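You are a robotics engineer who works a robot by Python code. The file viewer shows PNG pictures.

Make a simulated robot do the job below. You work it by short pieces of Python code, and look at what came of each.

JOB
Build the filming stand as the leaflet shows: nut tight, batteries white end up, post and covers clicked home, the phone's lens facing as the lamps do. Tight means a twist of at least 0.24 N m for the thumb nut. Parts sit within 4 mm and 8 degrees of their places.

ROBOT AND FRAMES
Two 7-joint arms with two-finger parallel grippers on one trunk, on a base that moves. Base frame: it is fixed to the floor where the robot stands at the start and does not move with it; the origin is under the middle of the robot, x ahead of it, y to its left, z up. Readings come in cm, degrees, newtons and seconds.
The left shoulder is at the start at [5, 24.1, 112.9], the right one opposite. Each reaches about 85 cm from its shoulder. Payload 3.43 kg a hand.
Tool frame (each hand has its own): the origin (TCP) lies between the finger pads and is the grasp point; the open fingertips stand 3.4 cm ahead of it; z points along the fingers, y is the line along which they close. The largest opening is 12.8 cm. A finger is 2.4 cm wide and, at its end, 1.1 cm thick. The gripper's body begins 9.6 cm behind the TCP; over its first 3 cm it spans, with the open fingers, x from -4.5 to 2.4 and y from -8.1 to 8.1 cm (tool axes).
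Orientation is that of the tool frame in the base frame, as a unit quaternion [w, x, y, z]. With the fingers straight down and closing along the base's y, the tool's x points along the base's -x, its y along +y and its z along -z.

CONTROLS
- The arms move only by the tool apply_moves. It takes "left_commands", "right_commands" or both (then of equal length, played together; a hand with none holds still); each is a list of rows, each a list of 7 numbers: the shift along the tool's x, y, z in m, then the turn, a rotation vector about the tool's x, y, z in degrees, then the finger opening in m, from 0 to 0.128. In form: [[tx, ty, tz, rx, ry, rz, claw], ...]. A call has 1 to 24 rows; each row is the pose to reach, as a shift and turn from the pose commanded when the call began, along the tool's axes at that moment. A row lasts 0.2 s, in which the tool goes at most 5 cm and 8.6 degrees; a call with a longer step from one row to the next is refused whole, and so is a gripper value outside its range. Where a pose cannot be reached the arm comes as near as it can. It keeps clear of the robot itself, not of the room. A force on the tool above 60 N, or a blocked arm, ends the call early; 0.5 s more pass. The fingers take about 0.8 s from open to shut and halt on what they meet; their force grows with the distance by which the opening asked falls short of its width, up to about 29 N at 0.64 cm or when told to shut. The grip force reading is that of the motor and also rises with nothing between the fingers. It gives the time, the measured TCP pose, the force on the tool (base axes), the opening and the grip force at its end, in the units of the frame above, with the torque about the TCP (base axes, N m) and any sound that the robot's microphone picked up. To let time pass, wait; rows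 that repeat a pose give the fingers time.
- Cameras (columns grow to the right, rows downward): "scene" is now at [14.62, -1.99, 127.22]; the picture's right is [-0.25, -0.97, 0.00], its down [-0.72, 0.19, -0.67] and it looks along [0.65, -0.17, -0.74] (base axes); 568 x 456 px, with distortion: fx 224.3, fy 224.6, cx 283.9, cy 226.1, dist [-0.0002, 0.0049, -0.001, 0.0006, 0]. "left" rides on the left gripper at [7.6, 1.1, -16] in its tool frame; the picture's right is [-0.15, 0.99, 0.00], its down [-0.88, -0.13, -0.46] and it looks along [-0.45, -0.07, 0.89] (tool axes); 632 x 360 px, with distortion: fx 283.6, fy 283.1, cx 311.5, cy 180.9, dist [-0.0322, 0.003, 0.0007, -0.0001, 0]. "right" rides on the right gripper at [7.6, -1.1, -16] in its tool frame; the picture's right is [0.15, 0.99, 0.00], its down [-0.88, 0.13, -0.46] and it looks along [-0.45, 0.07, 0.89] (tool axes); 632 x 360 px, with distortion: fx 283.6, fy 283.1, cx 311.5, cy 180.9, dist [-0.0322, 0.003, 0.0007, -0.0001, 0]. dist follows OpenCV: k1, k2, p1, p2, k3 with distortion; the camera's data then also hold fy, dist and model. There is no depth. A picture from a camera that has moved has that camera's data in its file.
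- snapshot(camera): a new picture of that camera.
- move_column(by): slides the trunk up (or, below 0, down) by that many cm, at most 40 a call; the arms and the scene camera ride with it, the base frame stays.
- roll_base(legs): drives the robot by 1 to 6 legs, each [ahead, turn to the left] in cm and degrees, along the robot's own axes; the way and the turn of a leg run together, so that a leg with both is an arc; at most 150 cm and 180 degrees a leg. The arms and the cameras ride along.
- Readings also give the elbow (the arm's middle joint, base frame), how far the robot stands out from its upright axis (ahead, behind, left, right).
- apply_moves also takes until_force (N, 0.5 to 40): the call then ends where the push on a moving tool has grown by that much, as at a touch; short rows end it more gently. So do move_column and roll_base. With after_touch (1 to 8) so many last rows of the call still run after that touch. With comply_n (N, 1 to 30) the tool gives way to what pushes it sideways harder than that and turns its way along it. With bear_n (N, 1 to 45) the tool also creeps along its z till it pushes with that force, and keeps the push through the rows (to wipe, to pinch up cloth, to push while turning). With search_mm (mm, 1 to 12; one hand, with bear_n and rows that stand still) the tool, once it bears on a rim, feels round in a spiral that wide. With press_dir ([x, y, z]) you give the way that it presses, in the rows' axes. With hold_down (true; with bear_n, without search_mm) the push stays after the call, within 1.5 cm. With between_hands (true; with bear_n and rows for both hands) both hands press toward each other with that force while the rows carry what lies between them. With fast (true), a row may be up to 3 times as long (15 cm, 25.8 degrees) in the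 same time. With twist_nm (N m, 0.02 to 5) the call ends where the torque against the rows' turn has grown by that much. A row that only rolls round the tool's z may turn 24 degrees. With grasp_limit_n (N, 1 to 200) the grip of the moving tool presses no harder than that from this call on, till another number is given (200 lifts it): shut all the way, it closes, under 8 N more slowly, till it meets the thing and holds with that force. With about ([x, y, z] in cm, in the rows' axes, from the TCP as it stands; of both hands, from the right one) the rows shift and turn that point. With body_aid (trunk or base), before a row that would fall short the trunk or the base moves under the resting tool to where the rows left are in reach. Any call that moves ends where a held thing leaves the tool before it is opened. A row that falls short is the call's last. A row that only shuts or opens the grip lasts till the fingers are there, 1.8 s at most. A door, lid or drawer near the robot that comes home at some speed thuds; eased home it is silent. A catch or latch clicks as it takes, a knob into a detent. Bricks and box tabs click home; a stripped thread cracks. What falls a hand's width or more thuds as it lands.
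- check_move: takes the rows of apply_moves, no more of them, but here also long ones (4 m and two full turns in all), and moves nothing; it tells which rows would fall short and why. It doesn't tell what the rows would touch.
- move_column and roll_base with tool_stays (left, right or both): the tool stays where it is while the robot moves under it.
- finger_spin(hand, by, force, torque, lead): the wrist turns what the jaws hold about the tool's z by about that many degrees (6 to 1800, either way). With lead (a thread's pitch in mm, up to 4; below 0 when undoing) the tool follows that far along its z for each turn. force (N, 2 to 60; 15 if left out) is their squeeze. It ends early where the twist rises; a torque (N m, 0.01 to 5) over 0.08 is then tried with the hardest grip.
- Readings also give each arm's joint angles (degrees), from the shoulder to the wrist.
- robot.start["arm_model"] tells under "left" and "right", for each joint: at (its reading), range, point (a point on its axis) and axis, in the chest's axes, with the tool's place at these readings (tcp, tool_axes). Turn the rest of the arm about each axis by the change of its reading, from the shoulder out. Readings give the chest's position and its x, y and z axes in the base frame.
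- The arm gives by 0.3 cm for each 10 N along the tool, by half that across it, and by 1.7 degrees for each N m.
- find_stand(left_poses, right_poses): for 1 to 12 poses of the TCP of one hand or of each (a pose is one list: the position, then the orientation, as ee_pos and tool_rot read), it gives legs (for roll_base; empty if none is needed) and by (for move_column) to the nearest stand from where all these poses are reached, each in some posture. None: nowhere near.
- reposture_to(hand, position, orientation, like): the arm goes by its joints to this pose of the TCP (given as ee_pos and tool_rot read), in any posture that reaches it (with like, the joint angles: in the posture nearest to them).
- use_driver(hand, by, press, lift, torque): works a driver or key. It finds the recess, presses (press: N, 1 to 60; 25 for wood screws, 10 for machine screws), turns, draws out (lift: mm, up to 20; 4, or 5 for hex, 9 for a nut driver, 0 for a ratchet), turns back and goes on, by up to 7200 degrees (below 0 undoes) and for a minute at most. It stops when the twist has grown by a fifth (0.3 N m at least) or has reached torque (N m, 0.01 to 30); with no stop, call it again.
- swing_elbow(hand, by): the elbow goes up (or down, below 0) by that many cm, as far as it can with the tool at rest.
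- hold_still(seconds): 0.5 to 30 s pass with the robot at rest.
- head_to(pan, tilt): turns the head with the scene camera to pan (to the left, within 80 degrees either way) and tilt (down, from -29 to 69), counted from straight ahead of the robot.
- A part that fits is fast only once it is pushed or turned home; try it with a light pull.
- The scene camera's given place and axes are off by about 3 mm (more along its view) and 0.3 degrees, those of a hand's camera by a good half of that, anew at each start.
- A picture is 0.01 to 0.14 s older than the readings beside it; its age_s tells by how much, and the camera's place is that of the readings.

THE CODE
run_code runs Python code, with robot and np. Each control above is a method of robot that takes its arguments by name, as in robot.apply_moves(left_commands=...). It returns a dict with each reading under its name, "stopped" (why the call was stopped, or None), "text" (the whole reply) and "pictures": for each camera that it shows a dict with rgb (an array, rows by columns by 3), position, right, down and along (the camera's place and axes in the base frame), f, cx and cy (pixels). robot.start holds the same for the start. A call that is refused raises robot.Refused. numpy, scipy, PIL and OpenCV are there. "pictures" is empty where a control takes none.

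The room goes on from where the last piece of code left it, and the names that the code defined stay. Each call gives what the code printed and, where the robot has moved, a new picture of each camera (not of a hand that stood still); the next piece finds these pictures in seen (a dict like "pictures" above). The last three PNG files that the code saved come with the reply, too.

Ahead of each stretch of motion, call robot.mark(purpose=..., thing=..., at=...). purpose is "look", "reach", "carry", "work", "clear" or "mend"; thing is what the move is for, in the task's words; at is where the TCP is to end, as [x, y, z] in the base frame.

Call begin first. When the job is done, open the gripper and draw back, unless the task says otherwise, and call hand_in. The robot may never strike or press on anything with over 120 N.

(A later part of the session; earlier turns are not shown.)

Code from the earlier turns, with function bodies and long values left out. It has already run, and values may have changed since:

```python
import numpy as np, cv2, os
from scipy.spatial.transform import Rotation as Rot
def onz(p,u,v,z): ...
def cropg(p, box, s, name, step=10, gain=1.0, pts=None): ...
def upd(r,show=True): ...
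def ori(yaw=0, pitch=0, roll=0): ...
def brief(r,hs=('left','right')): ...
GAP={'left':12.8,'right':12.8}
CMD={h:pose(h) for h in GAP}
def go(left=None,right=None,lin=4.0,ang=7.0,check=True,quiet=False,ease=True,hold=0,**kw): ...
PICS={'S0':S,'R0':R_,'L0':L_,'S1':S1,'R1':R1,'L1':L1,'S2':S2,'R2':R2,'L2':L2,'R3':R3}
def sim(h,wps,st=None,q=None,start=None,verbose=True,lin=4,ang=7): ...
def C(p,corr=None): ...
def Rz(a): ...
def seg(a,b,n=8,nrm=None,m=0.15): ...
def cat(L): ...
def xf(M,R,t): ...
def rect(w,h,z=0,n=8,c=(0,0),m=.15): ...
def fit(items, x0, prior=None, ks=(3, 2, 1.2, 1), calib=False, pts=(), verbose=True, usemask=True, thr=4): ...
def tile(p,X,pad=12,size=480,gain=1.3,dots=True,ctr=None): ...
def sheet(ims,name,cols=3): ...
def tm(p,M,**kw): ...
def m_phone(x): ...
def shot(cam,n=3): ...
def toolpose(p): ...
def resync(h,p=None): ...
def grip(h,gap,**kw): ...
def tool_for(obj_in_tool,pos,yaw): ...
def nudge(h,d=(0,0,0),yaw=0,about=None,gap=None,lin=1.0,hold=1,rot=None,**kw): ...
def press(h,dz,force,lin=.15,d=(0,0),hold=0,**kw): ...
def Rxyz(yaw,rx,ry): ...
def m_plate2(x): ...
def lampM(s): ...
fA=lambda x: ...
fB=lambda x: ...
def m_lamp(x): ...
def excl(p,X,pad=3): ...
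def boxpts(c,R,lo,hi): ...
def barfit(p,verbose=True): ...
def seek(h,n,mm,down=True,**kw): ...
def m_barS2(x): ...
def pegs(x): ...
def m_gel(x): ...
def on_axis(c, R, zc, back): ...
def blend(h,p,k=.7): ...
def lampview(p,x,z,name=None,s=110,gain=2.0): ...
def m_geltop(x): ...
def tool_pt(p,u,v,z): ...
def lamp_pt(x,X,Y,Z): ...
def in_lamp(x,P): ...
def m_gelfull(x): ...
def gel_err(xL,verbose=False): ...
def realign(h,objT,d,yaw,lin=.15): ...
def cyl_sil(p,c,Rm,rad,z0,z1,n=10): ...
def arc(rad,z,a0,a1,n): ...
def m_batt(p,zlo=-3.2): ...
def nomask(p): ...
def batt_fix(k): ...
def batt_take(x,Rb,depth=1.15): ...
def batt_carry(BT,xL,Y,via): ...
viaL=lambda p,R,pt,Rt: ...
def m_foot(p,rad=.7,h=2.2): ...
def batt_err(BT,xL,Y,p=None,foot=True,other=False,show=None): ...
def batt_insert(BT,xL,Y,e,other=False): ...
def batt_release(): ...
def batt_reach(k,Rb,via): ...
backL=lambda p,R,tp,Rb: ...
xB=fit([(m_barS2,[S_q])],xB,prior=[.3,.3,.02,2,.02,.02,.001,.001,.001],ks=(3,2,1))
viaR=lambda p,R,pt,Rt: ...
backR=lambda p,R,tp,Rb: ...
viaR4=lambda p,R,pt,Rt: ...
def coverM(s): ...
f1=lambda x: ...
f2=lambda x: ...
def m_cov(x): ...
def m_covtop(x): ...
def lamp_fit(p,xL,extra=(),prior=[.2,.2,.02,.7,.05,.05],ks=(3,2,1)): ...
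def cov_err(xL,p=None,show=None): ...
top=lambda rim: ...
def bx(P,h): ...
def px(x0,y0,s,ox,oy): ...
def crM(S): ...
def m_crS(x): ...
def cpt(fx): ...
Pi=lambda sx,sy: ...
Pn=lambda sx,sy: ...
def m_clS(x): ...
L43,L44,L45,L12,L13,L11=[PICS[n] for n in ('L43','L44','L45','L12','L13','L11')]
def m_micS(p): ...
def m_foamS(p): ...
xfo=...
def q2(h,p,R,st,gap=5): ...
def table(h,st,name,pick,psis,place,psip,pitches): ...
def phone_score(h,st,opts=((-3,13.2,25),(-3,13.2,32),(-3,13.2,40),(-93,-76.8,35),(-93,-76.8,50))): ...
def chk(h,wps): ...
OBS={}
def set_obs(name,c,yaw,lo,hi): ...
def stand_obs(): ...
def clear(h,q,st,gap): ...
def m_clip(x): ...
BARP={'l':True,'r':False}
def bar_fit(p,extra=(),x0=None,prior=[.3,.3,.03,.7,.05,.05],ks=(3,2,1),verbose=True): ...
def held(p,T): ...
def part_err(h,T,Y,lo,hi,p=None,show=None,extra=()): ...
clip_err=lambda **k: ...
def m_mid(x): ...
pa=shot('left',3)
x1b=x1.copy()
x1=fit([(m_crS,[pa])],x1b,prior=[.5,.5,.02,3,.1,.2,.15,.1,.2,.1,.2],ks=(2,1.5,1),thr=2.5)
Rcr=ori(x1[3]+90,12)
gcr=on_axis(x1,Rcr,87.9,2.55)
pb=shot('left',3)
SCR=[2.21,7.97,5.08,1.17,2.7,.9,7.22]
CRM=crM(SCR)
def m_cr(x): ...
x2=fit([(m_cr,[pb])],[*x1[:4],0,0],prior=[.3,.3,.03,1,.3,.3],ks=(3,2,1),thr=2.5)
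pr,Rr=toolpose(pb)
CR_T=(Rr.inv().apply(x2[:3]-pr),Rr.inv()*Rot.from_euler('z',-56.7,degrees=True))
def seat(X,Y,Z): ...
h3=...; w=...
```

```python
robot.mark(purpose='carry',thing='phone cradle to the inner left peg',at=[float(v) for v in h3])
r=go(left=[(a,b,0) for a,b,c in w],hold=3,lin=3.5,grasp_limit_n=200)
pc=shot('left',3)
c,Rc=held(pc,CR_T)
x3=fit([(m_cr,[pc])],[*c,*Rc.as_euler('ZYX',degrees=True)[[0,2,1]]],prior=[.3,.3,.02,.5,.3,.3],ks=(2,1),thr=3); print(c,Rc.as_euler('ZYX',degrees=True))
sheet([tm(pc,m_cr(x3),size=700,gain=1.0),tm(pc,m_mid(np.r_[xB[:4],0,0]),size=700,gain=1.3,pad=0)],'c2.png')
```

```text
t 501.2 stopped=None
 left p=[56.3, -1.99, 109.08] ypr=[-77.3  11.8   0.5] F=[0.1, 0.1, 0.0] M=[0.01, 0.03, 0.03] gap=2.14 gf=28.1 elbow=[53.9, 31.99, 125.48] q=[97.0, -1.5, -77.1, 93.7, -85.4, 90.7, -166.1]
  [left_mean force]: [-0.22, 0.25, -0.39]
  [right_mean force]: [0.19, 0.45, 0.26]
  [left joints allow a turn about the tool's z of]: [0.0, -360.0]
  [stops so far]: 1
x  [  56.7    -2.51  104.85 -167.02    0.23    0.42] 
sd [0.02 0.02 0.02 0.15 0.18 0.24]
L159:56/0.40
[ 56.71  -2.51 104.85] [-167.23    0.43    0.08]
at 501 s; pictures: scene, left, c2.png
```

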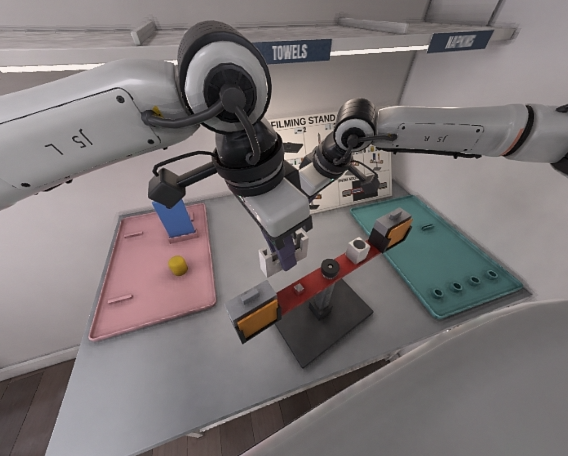

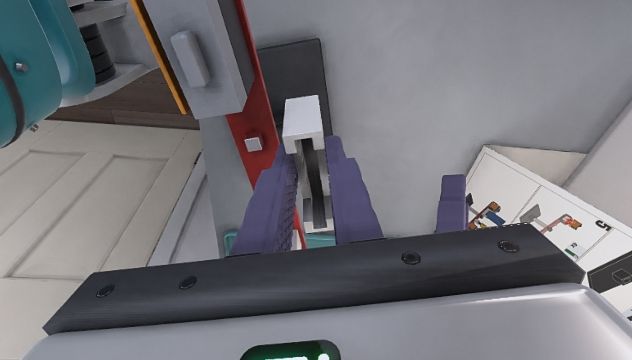

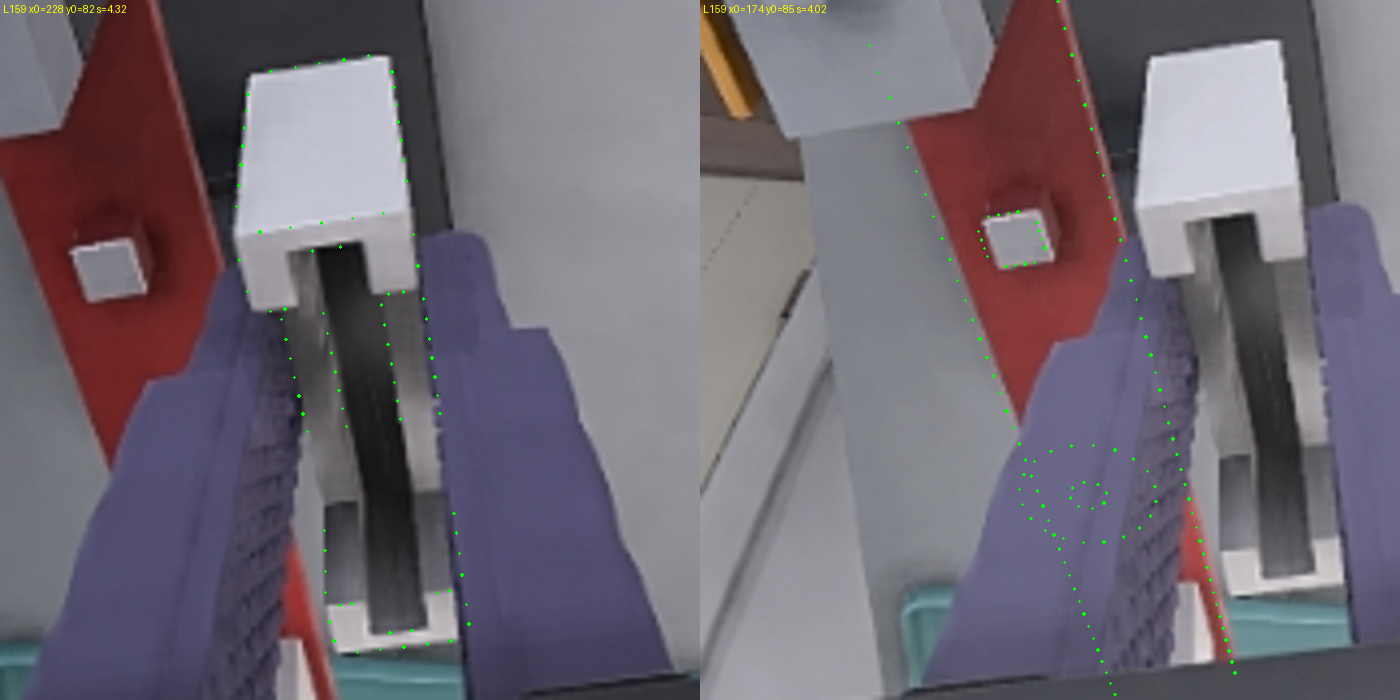

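```python
CR_T=(toolpose(pc)[1].inv().apply(x3[:3]-toolpose(pc)[0]),toolpose(pc)[1].inv()*Rot.from_matrix(Rxyz(x3[3],.15,.42)))
pc.pop('mask',None)
cbox=lambda p:boxpts(*held(p,CR_T),(-1.15,-4,0),(1.15,4,5.1))
excl(pc,cbox(pc),pad=2)
xcv=fit([(m_covtop,[pc])],[*seat(0,14.82,6.1),13.4,0,0],prior=[.4,.4,.05,2,.1,.1],ks=(5,3,2,1),thr=2.5)
xb=bar_fit(pc,[cbox(pc)],prior=[.3,.3,.03,.2,.05,.05])
def m_peg(x): return xf(rect(1.2,1.2,0,5,m=.2),Rz(x[3]),x[:3])
xp=fit([(m_peg,[pc])],[*(xb[:3]+Rz(xb[3])@[0,6.61,1.19]),13],prior=[.3,.3,.01,.2],ks=(2,1),thr=3)
print('peg in bar',in_lamp(xb,xp[:3]),'cover in bar',in_lamp(xb,xcv[:3]))
sheet([tm(pc,m_covtop(xcv),size=700,gain=1.3),tm(pc,m_mid(xb),size=700,gain=1.3,pad=0)],'c2.png')
```

```text
x  [ 50.26   4.6  108.27  13.27  -0.02   0.  ] 
sd [0.01 0.02 0.04 0.24 0.1  0.1 ]
L159:40/0.46
x  [ 53.62  -9.91 102.2   12.82  -0.    -0.01] 
sd [0.02 0.02 0.03 0.17 0.05 0.05]
L159:41/0.23
x  [ 52.14  -3.47 103.39  13.01] 
sd [0.01 0.01 0.01 0.2 ]
L159:20/0.12
peg in bar [-0.01  6.61  1.19] cover in bar [-0.06 14.89  6.07]
at 501 s; pictures: c2.png
```

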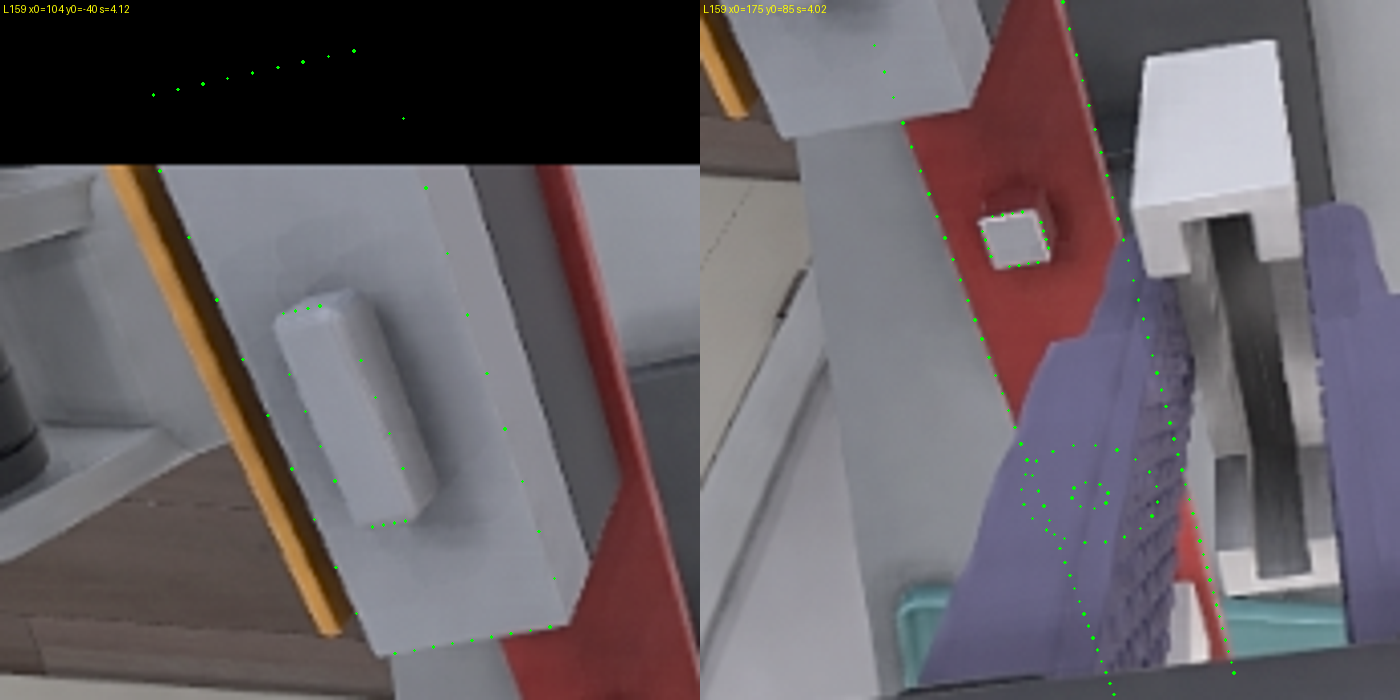

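```python
CMD['left']=toolpose(pc); PEGC=xp[:3]-xcv[:3]; BYAW=12.95
tgt=np.r_[xp[:2],102.2+1.65]
h2,Rh=tool_for(CR_T,tgt,BYAW-180)
p,R=CMD['left']
r=go(left=[((p+h2)/2*[1,1,0]+[0,0,h2[2]+.8],Rh,0),(h2,Rh,0)],lin=1.2,hold=3,check=False)
def cr_err(p=None,show=None):
    p=p or shot('left',3); CMD['left']=toolpose(p); c,Rc=held(p,CR_T)
    xv=fit([(m_covtop,[p])],xcv,prior=[.3,.3,.02,.2,.05,.05],ks=(4,2,1),thr=2.5,usemask=False)
    xq=bar_fit(p,[cbox(p)],x0=xb,prior=[.3,.3,.02,.1,.05,.05])
    e=Rz(BYAW).T@(c-(xv[:3]+PEGC-[0,0,1.19])); print(p['name'],'by cover',e,'by bar',in_lamp(xq,c)-[0,6.61,0],'ypr',Rc.as_euler('ZYX',degrees=True)-[BYAW-180,0,0])
    if show: sheet([tm(p,cat([m_covtop(xv),m_mid(xq)]),size=800,gain=1.3,pad=0),tile(shot('scene'),[c],pad=35,size=800,dots=False,gain=1.3)],show)
    return e
e=cr_err(show='c1.png')
```

```text
t 502.9 stopped=None
 left p=[51.78, -3.02, 108.04] ypr=[-77.3  11.7   0.1] F=[0.4, 0.1, -0.4] M=[-0.01, 0.01, 0.02] gap=2.14 gf=28.3 elbow=[54.08, 31.09, 125.49] q=[96.8, -3.6, -77.7, 100.4, -85.6, 89.7, -157.3]
  [left_mean force]: [-0.21, -0.41, -0.65]
  [right_mean force]: [-0.27, -0.28, 0.15]
  [left joints allow a turn about the tool's z of]: [10.0, -360.0]
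  [stops so far]: 1
x  [ 50.23   4.57 108.26  13.24  -0.02   0.01] 
sd [0.01 0.01 0.02 0.16 0.05 0.05]
L160:39/0.36
x  [ 53.6   -9.92 102.2   12.86  -0.    -0.01] 
sd [0.07 0.29 0.02 0.1  0.05 0.05]
L160:5/0.17
L160 by cover [-0.21 -0.06  1.58] by bar [-0.23 -0.08  1.57] ypr [ 0.12 -0.14 -0.14]
at 503 s; pictures: scene, left, c1.png
```

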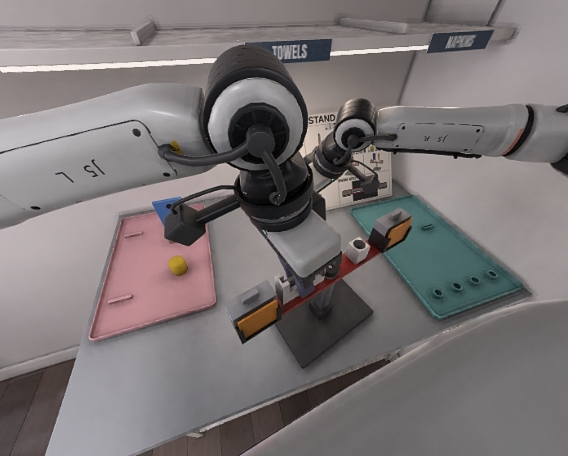

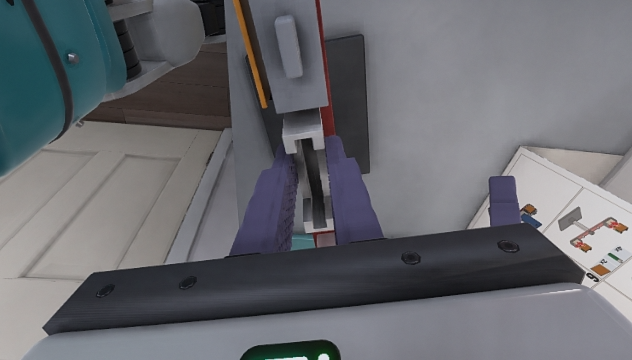

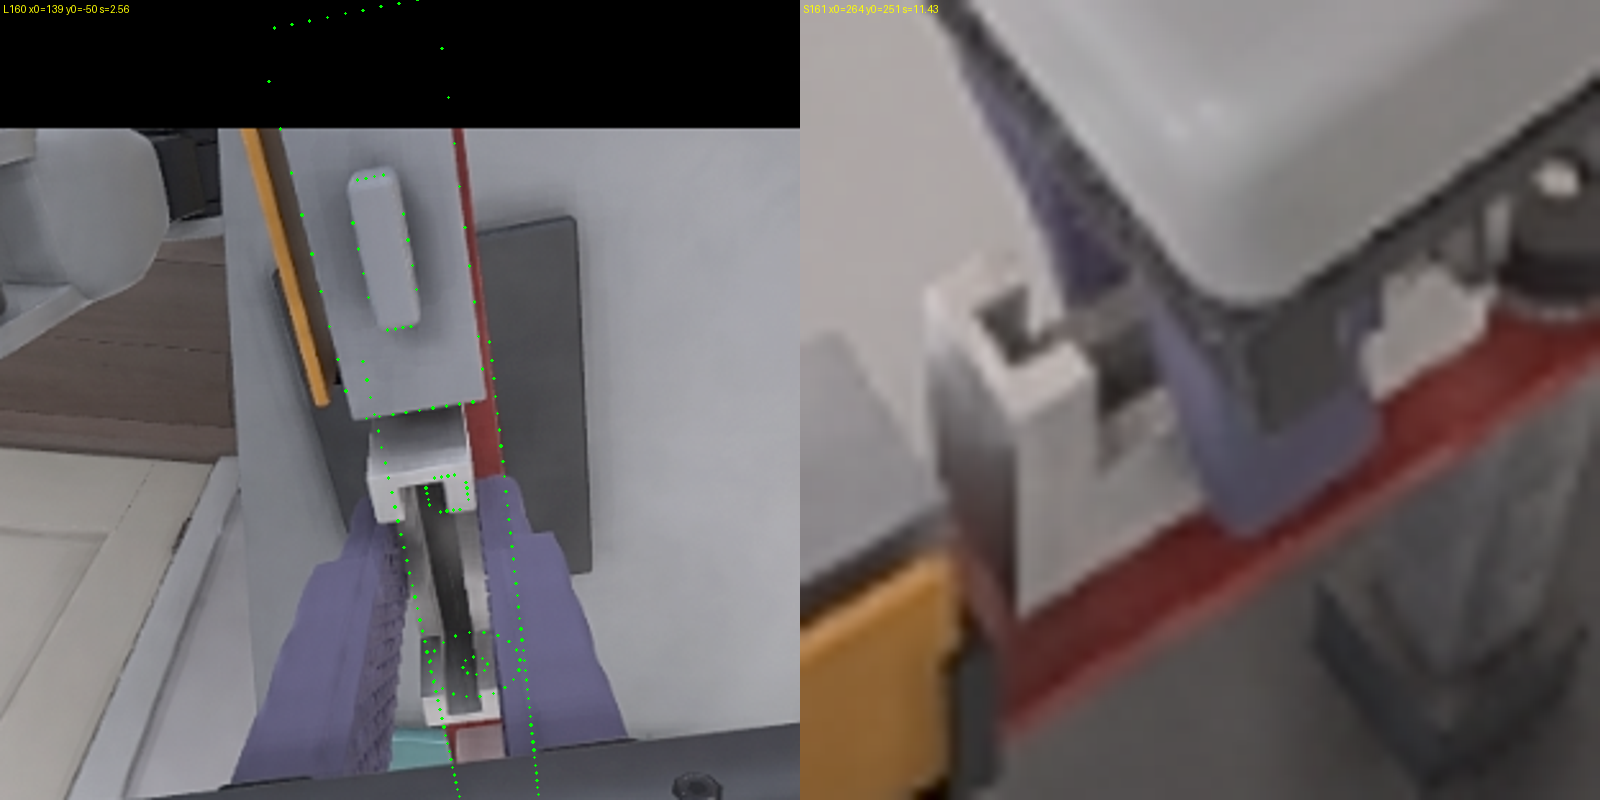

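```python
r=nudge('left',Rz(BYAW)@np.array([0.13,0.04,-0.22]),lin=.1,hold=3,quiet=True)
e=cr_err()
```

```text
x  [ 50.29   4.6  108.28  13.24  -0.03   0.02] 
sd [0.01 0.01 0.02 0.16 0.05 0.05]
L162:39/0.36
x  [ 53.64  -9.91 102.2   12.88  -0.    -0.01] 
sd [0.07 0.29 0.02 0.11 0.05 0.05]
L162:9/0.18
L162 by cover [-0.04 -0.14  1.54] by bar [-0.05 -0.15  1.55] ypr [ 0.13 -0.12 -0.15]
at 504 s; pictures: scene
```

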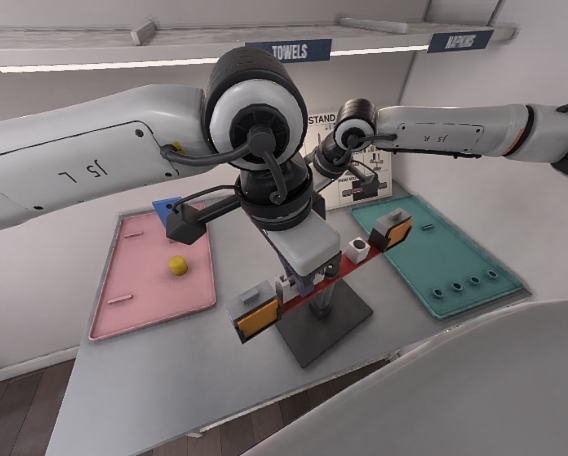

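```python
robot.mark(purpose='work',thing='push the phone cradle onto its peg',at=[float(v) for v in h2-[0,0,1.65]])
p,R=CMD['left']; dd=Rz(BYAW)@np.array([0.03,0.11,0])
r=go(left=[(p+dd+[0,0,-.2],R,0),(p+dd+[0,0,-1.85],R,0)],lin=.15,check=False,ease=False,until_force=5,hold=1)
print(r.get('heard')); e=cr_err()
```

```text
t 507.7 stopped=stopped in row 14 (left hand): the force on the tool changed by as much as was asked; the commanded pose now lies on the row's line, as far along as the tool got
 left p=[51.73, -2.95, 106.46] ypr=[-77.1  11.9   0.2] F=[-0.3, -0.6, 1.2] M=[0.01, -0.02, -0.02] gap=2.14 gf=28.7 elbow=[54.12, 31.24, 124.19] q=[95.3, -3.0, -79.4, 101.5, -87.5, 88.1, -157.1]
  [left joints allow a turn about the tool's z of]: [10.0, -330.0]
  [stops so far]: 1
  [stopped in row 14 (left hand)]: the force on the tool changed by as much as was asked; the commanded pose now lies on the row's line, as far along as the tool got
None
x  [ 50.32   4.58 108.28  13.25  -0.03   0.02] 
sd [0.01 0.01 0.02 0.15 0.05 0.06]
L163:40/0.40
x  [ 53.69  -9.9  102.2   12.87  -0.    -0.01] 
sd [0.07 0.29 0.02 0.11 0.05 0.05]
L163:7/0.20
L163 by cover [ 0.   -0.02  0.02] by bar [-0.02 -0.05  0.03] ypr [0.14 0.06 0.16]
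at 508 s; pictures: scene, left
```

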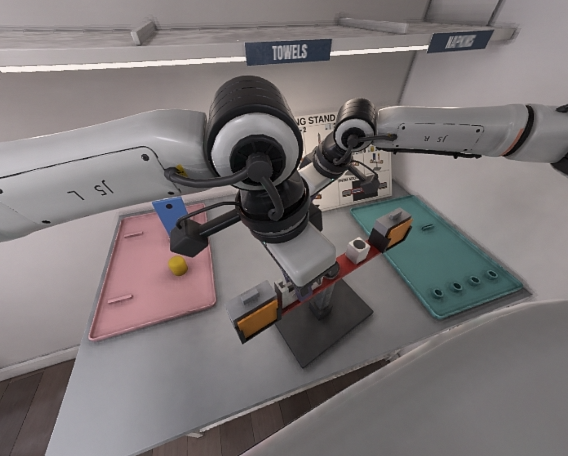

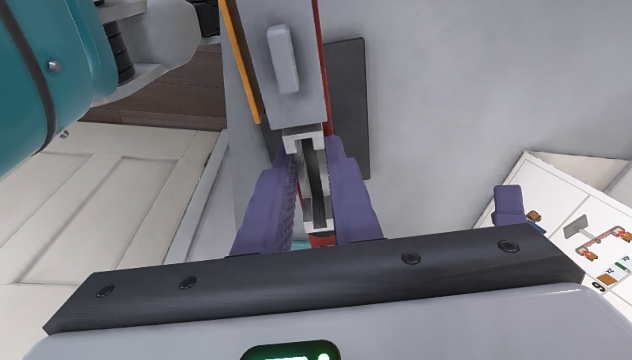

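```python
r=press('left',-0.8,15,lin=.12); print(r.get('heard'))
resync('left'); z0=CMD['left'][0][2]
r=press('left',0.2,4,lin=.07,hold=2)
e=cr_err()
```

```text
t 509.8 stopped=stopped in row 7 (left hand): the force on the tool changed by as much as was asked; the commanded pose now lies on the row's line, as far along as the tool got
 left p=[51.94, -2.99, 106.51] ypr=[-77.1  11.9   0.2] F=[-1.2, 0.8, 0.5] M=[-0.01, 0.03, 0.03] gap=2.14 gf=28.4 elbow=[54.12, 31.24, 124.19] q=[95.3, -3.0, -79.4, 101.3, -87.4, 88.1, -157.3]
  [left joints allow a turn about the tool's z of]: [10.0, -330.0]
  [stops so far]: 1
  [stopped in row 7 (left hand)]: the force on the tool changed by as much as was asked; the commanded pose now lies on the row's line, as far along as the tool got
None
t 510.9 stopped=None
 left p=[51.9, -3.03, 106.51] ypr=[-77.1  11.7   0.2] F=[-0.1, 1.4, -0.7] M=[0.06, 0.01, 0.02] gap=2.14 gf=28.8 elbow=[54.12, 30.84, 124.86] q=[95.5, -3.2, -79.2, 101.3, -87.3, 88.3, -157.1]
  [left_mean force]: [0.24, 0.96, -1.3]
  [right_mean force]: [-0.09, -0.21, -0.18]
  [left joints allow a turn about the tool's z of]: [10.0, -330.0]
  [stops so far]: 1
x  [ 50.2    4.7  108.19  13.26  -0.01   0.02] 
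sd [0.01 0.01 0.03 0.15 0.05 0.06]
L165:40/0.39
x  [ 53.62 -10.   102.2   12.87  -0.    -0.01] 
sd [0.03 0.04 0.02 0.11 0.05 0.05]
L165:4/0.29
L165 by cover [-0.   -0.04  0.14] by bar [-0.03  0.15  0.06] ypr [0.21 0.04 0.12]
at 511 s; pictures: scene
```

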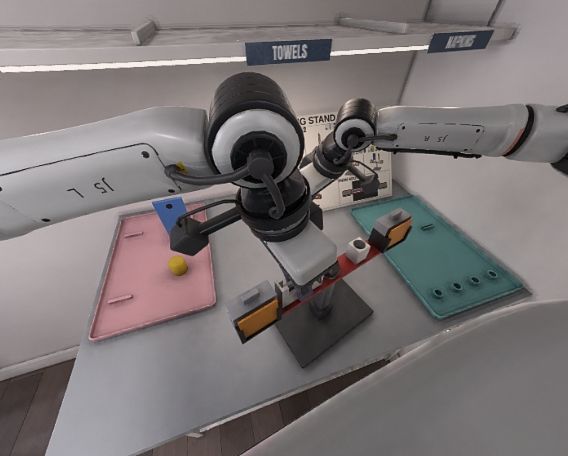

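```python
robot.mark(purpose='clear',thing='phone cradle',at=[52,-2,111.5])
r=grip('left',3.6)
pd=shot('left',3); c,Rc=held(pd,CR_T)
xcs=fit([(m_cr,[pd])],[*c[:2],102.21,BYAW-180,0,0],prior=[.3,.3,.05,1,.2,.2],ks=(3,2,1),thr=2.5)
BARP['l']=False
set_obs('cradleS',xcs[:3],xcs[3],[-1.1,-4,0],[1.1,4,5.1])
L157,L158=PICS['L157'],PICS['L158']
xph=fit([(m_phone,[L157,L158,L11,L12])],[87.58,17.95,100.94,-3,.76,7.0,2.0,.7],prior=[.5,.5,.3,3,.05,.1,.5,.2],ks=(5,3,2,1),thr=3)
sheet([tm(pd,m_cr(xcs),size=600,gain=1.0),tm(L157,m_phone(xph),size=600,gain=1.2),tm(L158,m_phone(xph),size=600,gain=1.2)],'c2.png')
cropg(L157,(60,40,210,140),8,'c1.png',gain=1.3)
```

```text
t 511.7 stopped=None
 left p=[51.89, -3.06, 106.53] ypr=[-77.1  11.9   0.2] F=[0.3, 0.7, 0.1] M=[0.01, 0.05, 0.03] gap=3.61 gf=0.0 elbow=[53.91, 30.92, 124.89] q=[95.6, -3.2, -79.2, 101.3, -87.2, 88.3, -157.1]
  [left_mean force]: [0.06, 0.62, -0.33]
  [right_mean force]: [0.46, -0.09, -0.09]
  [left joints allow a turn about the tool's z of]: [10.0, -330.0]
  [stops so far]: 1
x  [  52.09   -3.36  102.1  -166.97    0.2     0.03] 
sd [0.02 0.05 0.05 0.17 0.23 0.18]
L166:69/0.45
x  [ 87.37  18.02 101.28   0.94   0.56   7.1    2.     0.81] 
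sd [0.02 0.02 0.03 0.19 0.04 0.03 0.03 0.01]
L157:23/0.84 L158:13/0.42 L11:50/0.65 L12:42/0.69
at 512 s; pictures: scene, left, c2.png, c1.png
```

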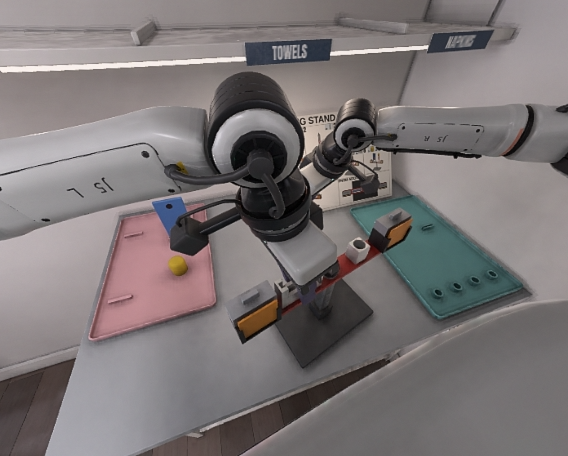

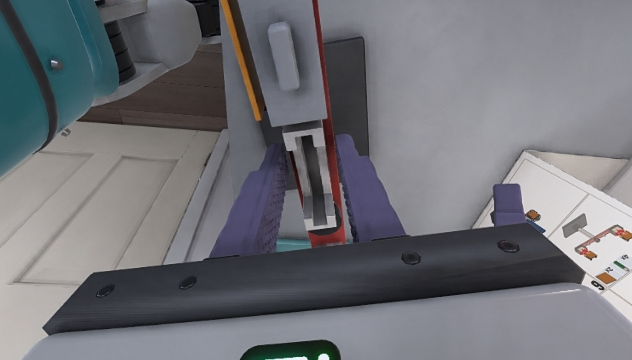

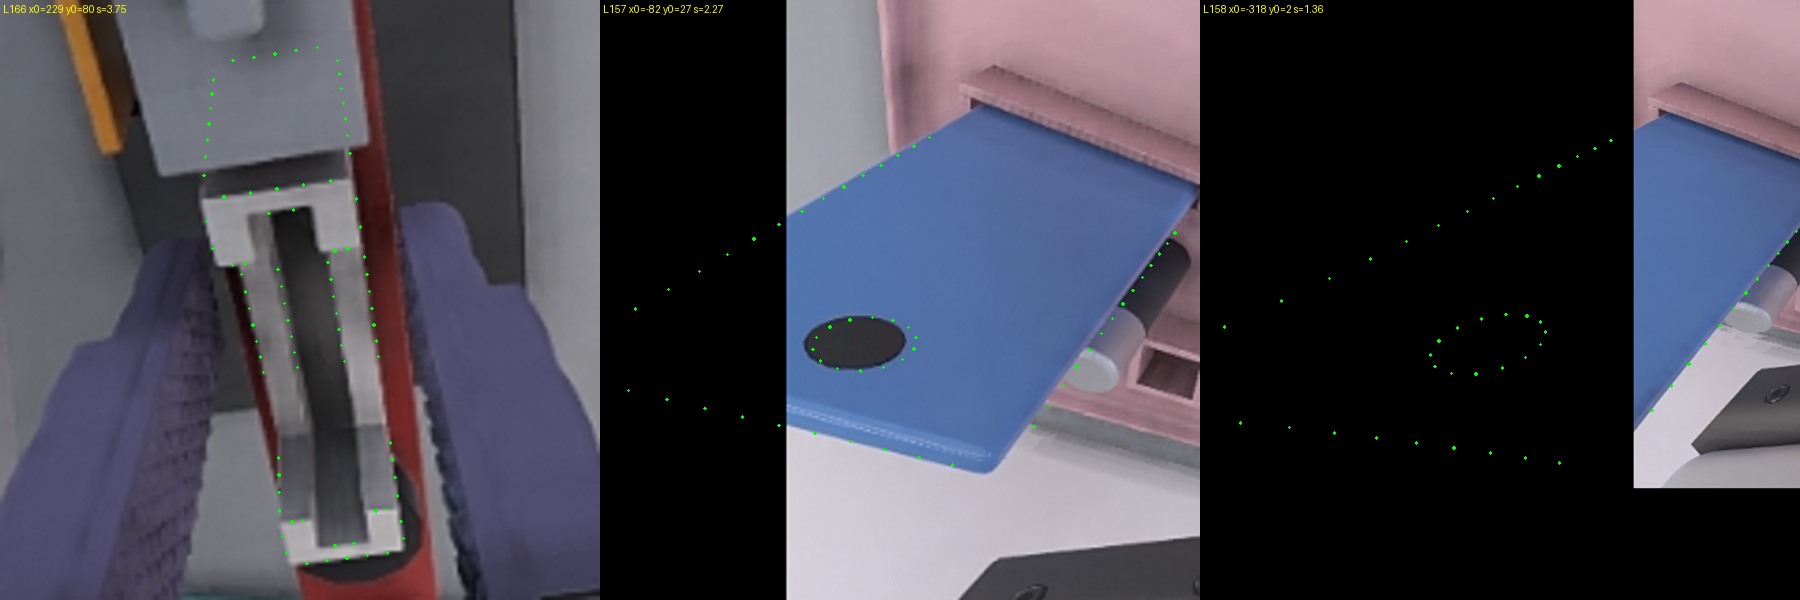

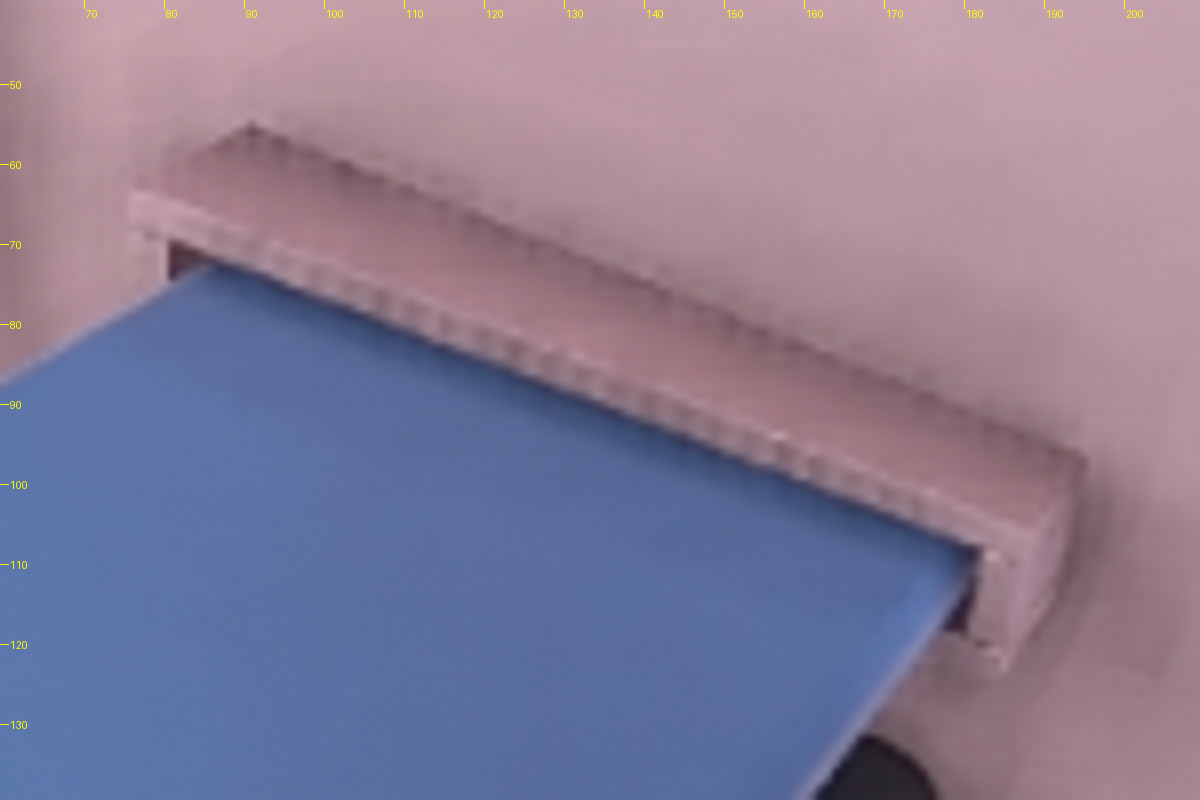

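```python
c157=C(L157)
A=onz(c157,91,55,86.38); B=onz(c157,195,97,86.38); print(A,B,np.linalg.norm(B-A),np.degrees(np.arctan2(*(B-A)[1::-1]))-90)
for z in (87.8,88.2,88.6,89): print(z,onz(c157,75.5,63.5,z),onz(c157,189,106,z),onz(c157,185,123,z))
Rph=ori(-1.5,14); gph=np.array([87.5,17.98,94.9])
resync('left',pd); p,R=CMD['left']
wL=[(p-R.apply([0,0,2.5]),R,3.6),(p-R.apply([0,0,5.2])+[.8,0,0],R,3.6),(np.array([62,4,110.5]),ori(-55,13),3.6),(np.array([72,14,102.]),ori(-18,14),8.8),(np.array([79,18,97.5]),Rph,8.8),(gph+[-4,0.1,.9],Rph,8.8)]
q,last=sim('left',wL); print(chk('left',wL+[(gph,Rph,8.8),(gph+[0,0,3],Rph,8.8)]))
q,last=sim('left',[(gph,Rph,8.8)],q=q,start=last)
q,last=sim('left',[(gph+[0,0,3],Rph,7)],q=q,start=last)
```

```text
[86.63 13.71 86.38] [86.94 21.85 86.38] 8.150268901327223 -2.147632683276683
87.8 [87.02 13.38 87.8 ] [87.16 21.81 87.8 ] [88.87 21.76 87.8 ]
88.2 [86.79 13.62 88.2 ] [86.93 21.9  88.2 ] [88.61 21.85 88.2 ]
88.6 [86.56 13.85 88.6 ] [86.7  21.98 88.6 ] [88.35 21.93 88.6 ]
89 [86.33 14.08 89.  ] [86.47 22.06 89.  ] [88.08 22.01 89.  ]
left rows 17 err 0.03 margin 14 (j7) q [  86.    7.  -88.   54. -103.   78. -139.] elbow [ 54.  37. 119.] 
    {'shelf': (5.6, 'row', 16, 'part', 4), 'lampL': (1.8, 'row', 3, 'part', 11), 'bar': (0.7, 'row', 0, 'part', 11), 'phone': (2.0, 'row', 16, 'part', 11), 'mic': (5.9, 'row', 16, 'part', 14), 'foam': (3.9, 'row', 14, 'part', 14), 'clip': (11.0, 'row', 0, 'part', 14), 'cradleS': (-0.2, 'row', 0, 'part', 14), 'head': (4.4, 'row', 0, 'part', 3)}
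every row is in reach
left rows 2 err 0.01 margin 18 (j2) q [  86.   -5.  -87.   28. -101.   75. -153.] elbow [ 54.  30. 119.] 
    {'shelf': (5.8, 'row', 0, 'part', 4), 'phone': (0.1, 'row', 1, 'part', 11), 'mic': (2.1, 'row', 1, 'part', 14), 'foam': (7.7, 'row', 0, 'part', 14)}
left rows 1 err 0.00 margin 19 (j2) q [  88.   -4.  -86.   29. -101.   78. -153.] elbow [ 54.  30. 121.] 
    {'shelf': (3.2, 'row', 0, 'part', 4), 'phone': (-0.8, 'row', 0, 'part', 12), 'mic': (2.2, 'row', 0, 'part', 14), 'foam': (10.3, 'row', 0, 'part', 14)}
at 512 s; pictures: scene
```

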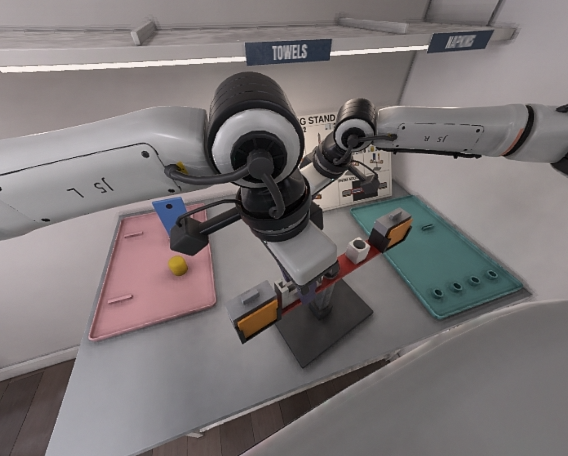

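```python
Rph=ori(-2,14); gph=np.array([87.55,17.85,94.9])
wL[-2]=(np.array([79,18,97.5]),Rph,8.8); wL[-1]=(gph+[-4,0.14,.8],Rph,8.8)
robot.mark(purpose='reach',thing='blue phone',at=[float(v) for v in gph])
r=go(left=wL,hold=3,lin=3.5)
pa=shot('left',3)
print(toolpose(pa)[0],CMD['left'][0])
cropg(pa,(180,40,460,260),4,'c1.png',gain=1.2,step=20)
```

```text
t 515.8 stopped=None
 left p=[83.47, 17.97, 95.98] ypr=[-1.9 13.8 -0.2] F=[-0.2, -0.2, -0.2] M=[0.0, -0.02, 0.0] gap=8.86 gf=0.1 elbow=[54.0, 36.4, 119.56] q=[86.3, 6.7, -87.9, 52.9, -102.6, 78.3, -140.1]
  [left_mean force]: [0.46, 0.45, 0.23]
  [right_mean force]: [0.03, -0.07, -0.05]
  [left joints allow a turn about the tool's z of]: [30.0, -320.0]
  [stops so far]: 1
[83.5  17.98 95.83] [83.55 17.99 95.7 ]
at 516 s; pictures: scene, left, c1.png
```

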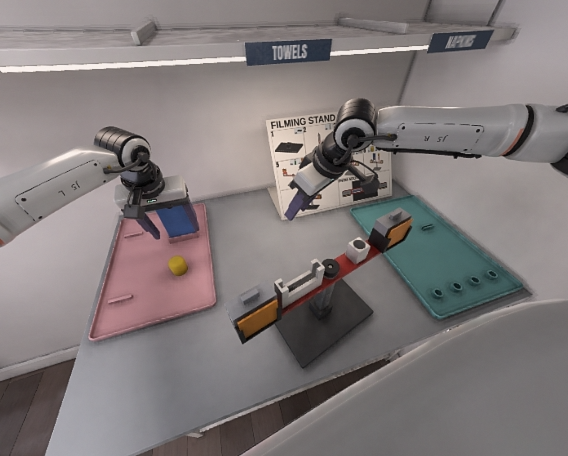

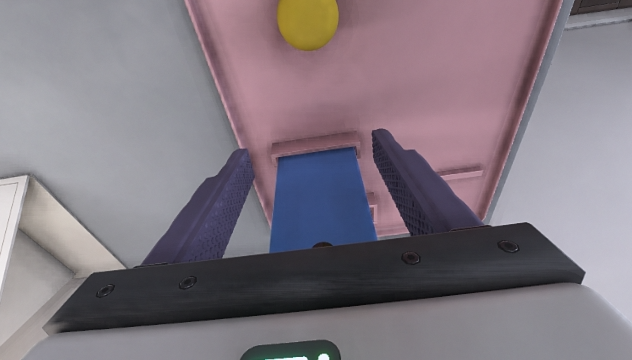

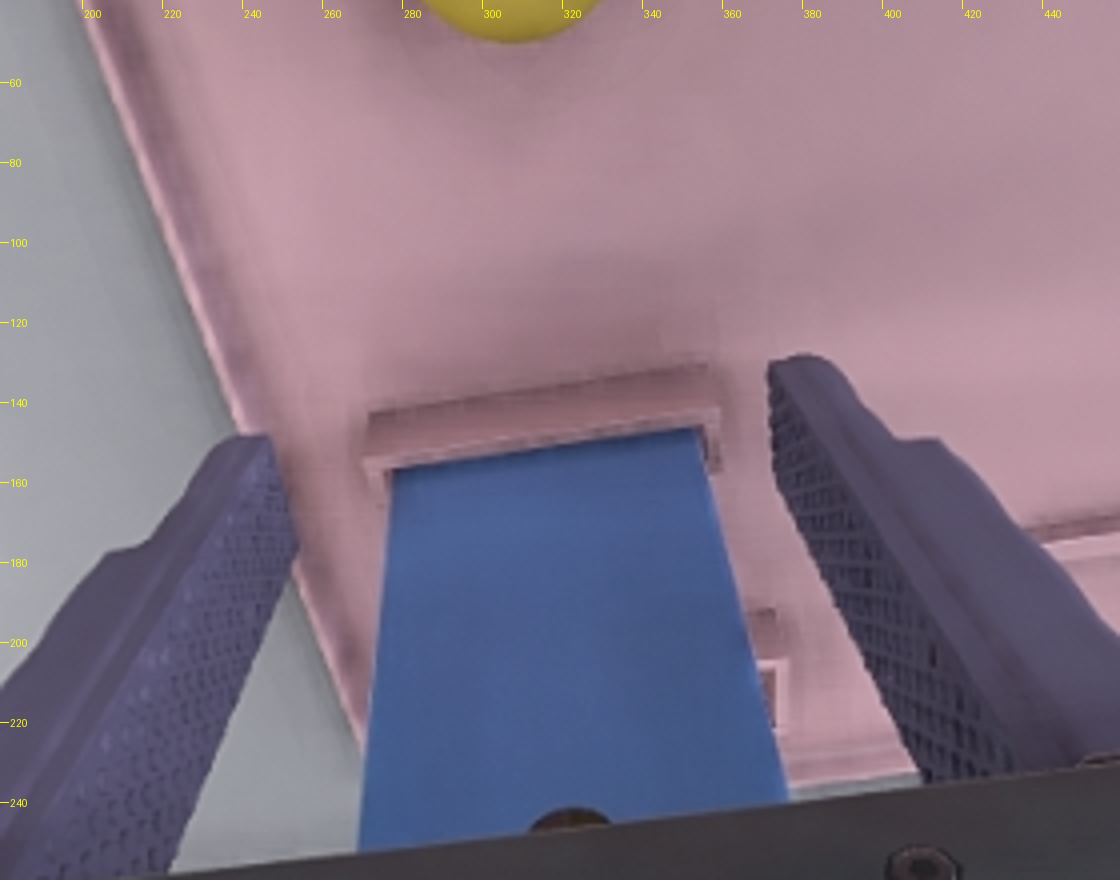

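```python
def m_ph2(x): # phone x,y,zbottom,yaw,width ; holder dx,dy,h,half depth,half length
    L=[seg((-.22,s*x[4]/2,2.6),(-.22,s*x[4]/2,11.5),14,m=.02) for s in (-1,1)]
    L+=[seg((x[5]-x[8],x[6]-x[9],0),(x[5]-x[8],x[6]+x[9],0),10,m=.1),seg((x[5]-x[8]+.33,x[6]-x[9],x[7]),(x[5]-x[8]+.33,x[6]+x[9],x[7]),10,m=.12)]
    return xf(cat(L),Rz(x[3]),x[:3])
xq=fit([(m_ph2,[pa])],[87.55,17.85,86.38,-2,7.0,0,0,2.0,.85,4.05],prior=[.4,.4,.01,2,.05,.05,.05,.3,.05,.05],ks=(4,2,1),thr=2.5)
cA=C(pa); A=onz(cA,272,142.5,86.38); B=onz(cA,356.5,130.5,86.38); print(A,B,(A+B)/2,np.linalg.norm(B-A),np.degrees(np.arctan2(*(B-A)[1::-1]))-90)
print(onz(cA,270,154.5,88.4),onz(cA,359.5,141.5,88.4),onz(cA,360,157,88.4))
xfo2=fit([(m_foamS(pa),[pa])],xfo,prior=[.5,.5,.01,.03,.03,.02],ks=(4,2,1),thr=4)
sheet([tm(pa,m_ph2(xq),size=800,gain=1.2)],'c2.png')
```

```text
x  [87.46 17.98 86.38 -1.66  7.05  0.02 -0.    2.04  0.83  4.05] 
sd [0.07 0.01 0.01 0.36 0.04 0.05 0.05 0.04 0.05 0.05]
L167:48/0.21
[86.53 13.92 86.38] [86.82 22.13 86.38] [86.68 18.02 86.38] 8.207617592543231 -2.070287914337584
[86.51 13.89 88.4 ] [86.75 22.09 88.4 ] [88.48 22.01 88.4 ]
x  [75.84 19.4  86.41  4.29  1.89  0.51] 
sd [0.02 0.01 0.01 0.03 0.01 0.02]
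L167:12/0.29
at 516 s; pictures: c2.png
```

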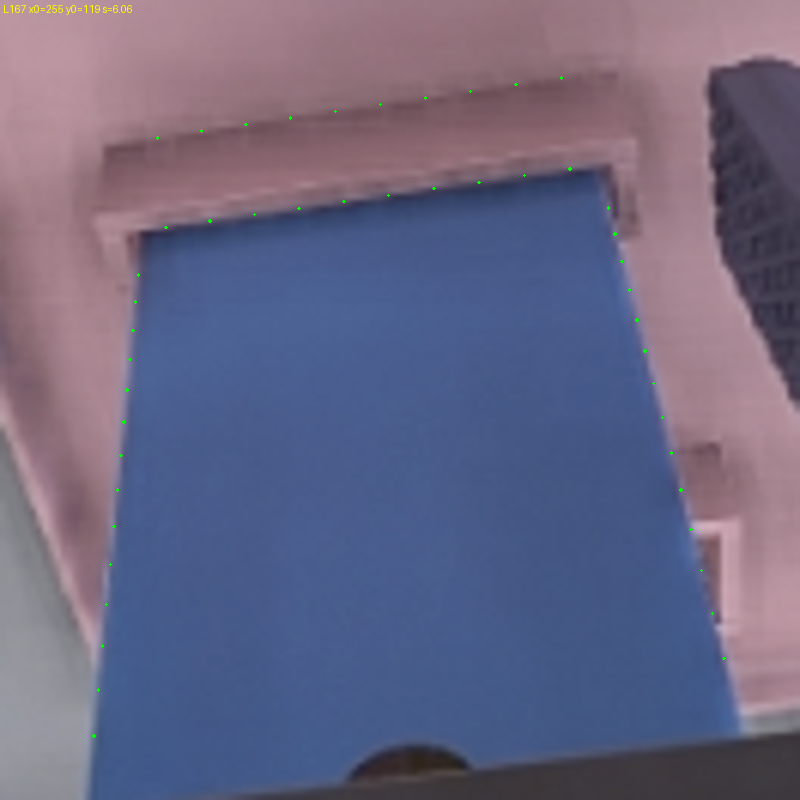

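```python
resync('left',pa)
Rph=ori(-1.8,14); gph=np.array([87.45,17.98,94.9])
r=go(left=[(gph,Rph,8.2)],lin=1.5,check=False,hold=2)
pb=shot('left',3); print(toolpose(pb)[0])
xq2=fit([(m_ph2,[pb])],xq,prior=[.2,.2,.01,1,.02,.02,.02,.03,.02,.02],ks=(3,2,1),thr=2.5)
pr,Rr=toolpose(pb); print('phone bottom in tool',Rr.inv().apply(xq2[:3]-pr),'axis point at TCP height',Rr.inv().apply(np.r_[xq2[:2],pr[2]]-pr))
```

```text
t 517.2 stopped=None
 left p=[87.53, 17.86, 95.1] ypr=[-1.6 14.2  0.2] F=[-0.4, -0.8, -0.4] M=[-0.01, 0.0, 0.0] gap=8.27 gf=0.1 elbow=[54.22, 29.83, 119.28] q=[85.8, -5.2, -87.1, 27.6, -101.3, 75.0, -153.1]
  [left_mean force]: [-0.2, -0.19, -0.23]
  [right_mean force]: [-0.01, 0.02, -0.03]
  [left joints allow a turn about the tool's z of]: [20.0, -320.0]
  [stops so far]: 1
[87.56 17.88 95.01]
x  [87.59 18.03 86.38 -1.63  7.07  0.03 -0.    2.05  0.82  4.05] 
sd [0.03 0.01 0.01 0.26 0.02 0.02 0.02 0.02 0.02 0.02]
L168:40/0.28
phone bottom in tool [2.1  0.13 8.37] axis point at TCP height [-0.02  0.16  0.01]
at 517 s; pictures: scene, left
```

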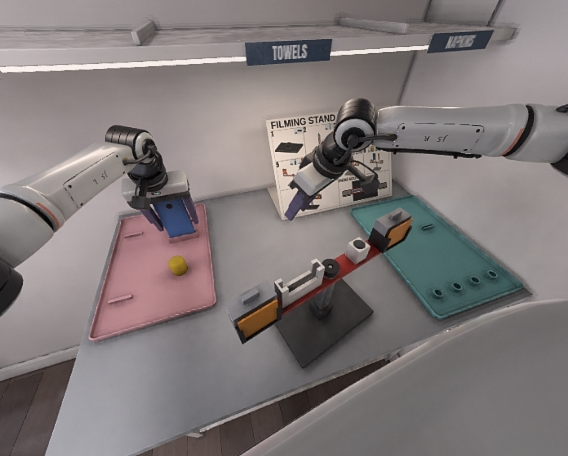

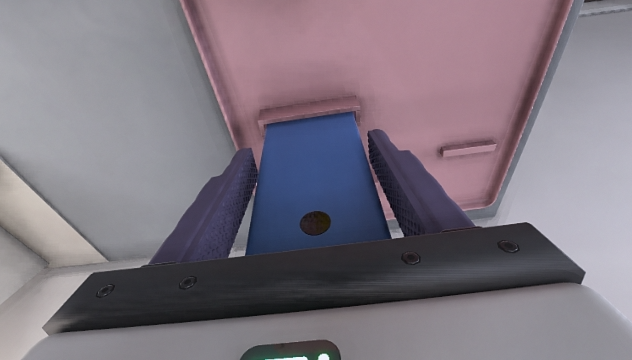

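```python
CMD['left']=(pr,Rr)
r=upd(robot.apply_moves(left_commands=[[0,0.0007,0,0,0,0,0.0]]*5)); GAP['left']=0; brief(r,('left',))
pc=shot('left',3)
xq3=fit([(m_ph2,[pc])],xq2,prior=[.2,.2,.01,1,.02,.1,.1,.03,.02,.02],ks=(3,2,1),thr=2.5)
pr,Rr=toolpose(pc); CMD['left']=(pr,Rr); print(pr,'phone bottom in tool',Rr.inv().apply(xq3[:3]-pr))
```

```text
t 518.7 stopped=None
 left p=[87.42, 18.06, 95.01] ypr=[-1.5 14.4  0.1] F=[0.3, 0.1, -0.5] M=[0.01, -0.02, -0.03] gap=7.12 gf=28.9 elbow=[54.03, 30.38, 119.25] q=[85.8, -4.6, -87.2, 28.4, -101.3, 75.0, -152.8]
  [left_mean force]: [0.09, 0.25, -0.43]
  [right_mean force]: [0.43, 0.1, -0.01]
  [left joints allow a turn about the tool's z of]: [20.0, -320.0]
  [stops so far]: 1
x  [87.57 18.11 86.38 -1.43  7.07 -0.14 -0.    2.06  0.83  4.05] 
sd [0.05 0.02 0.01 0.23 0.02 0.06 0.1  0.02 0.02 0.02]
L169:26/0.24
[87.5  18.06 94.77] phone bottom in tool [1.98 0.05 8.15]
at 519 s; pictures: scene, left
```

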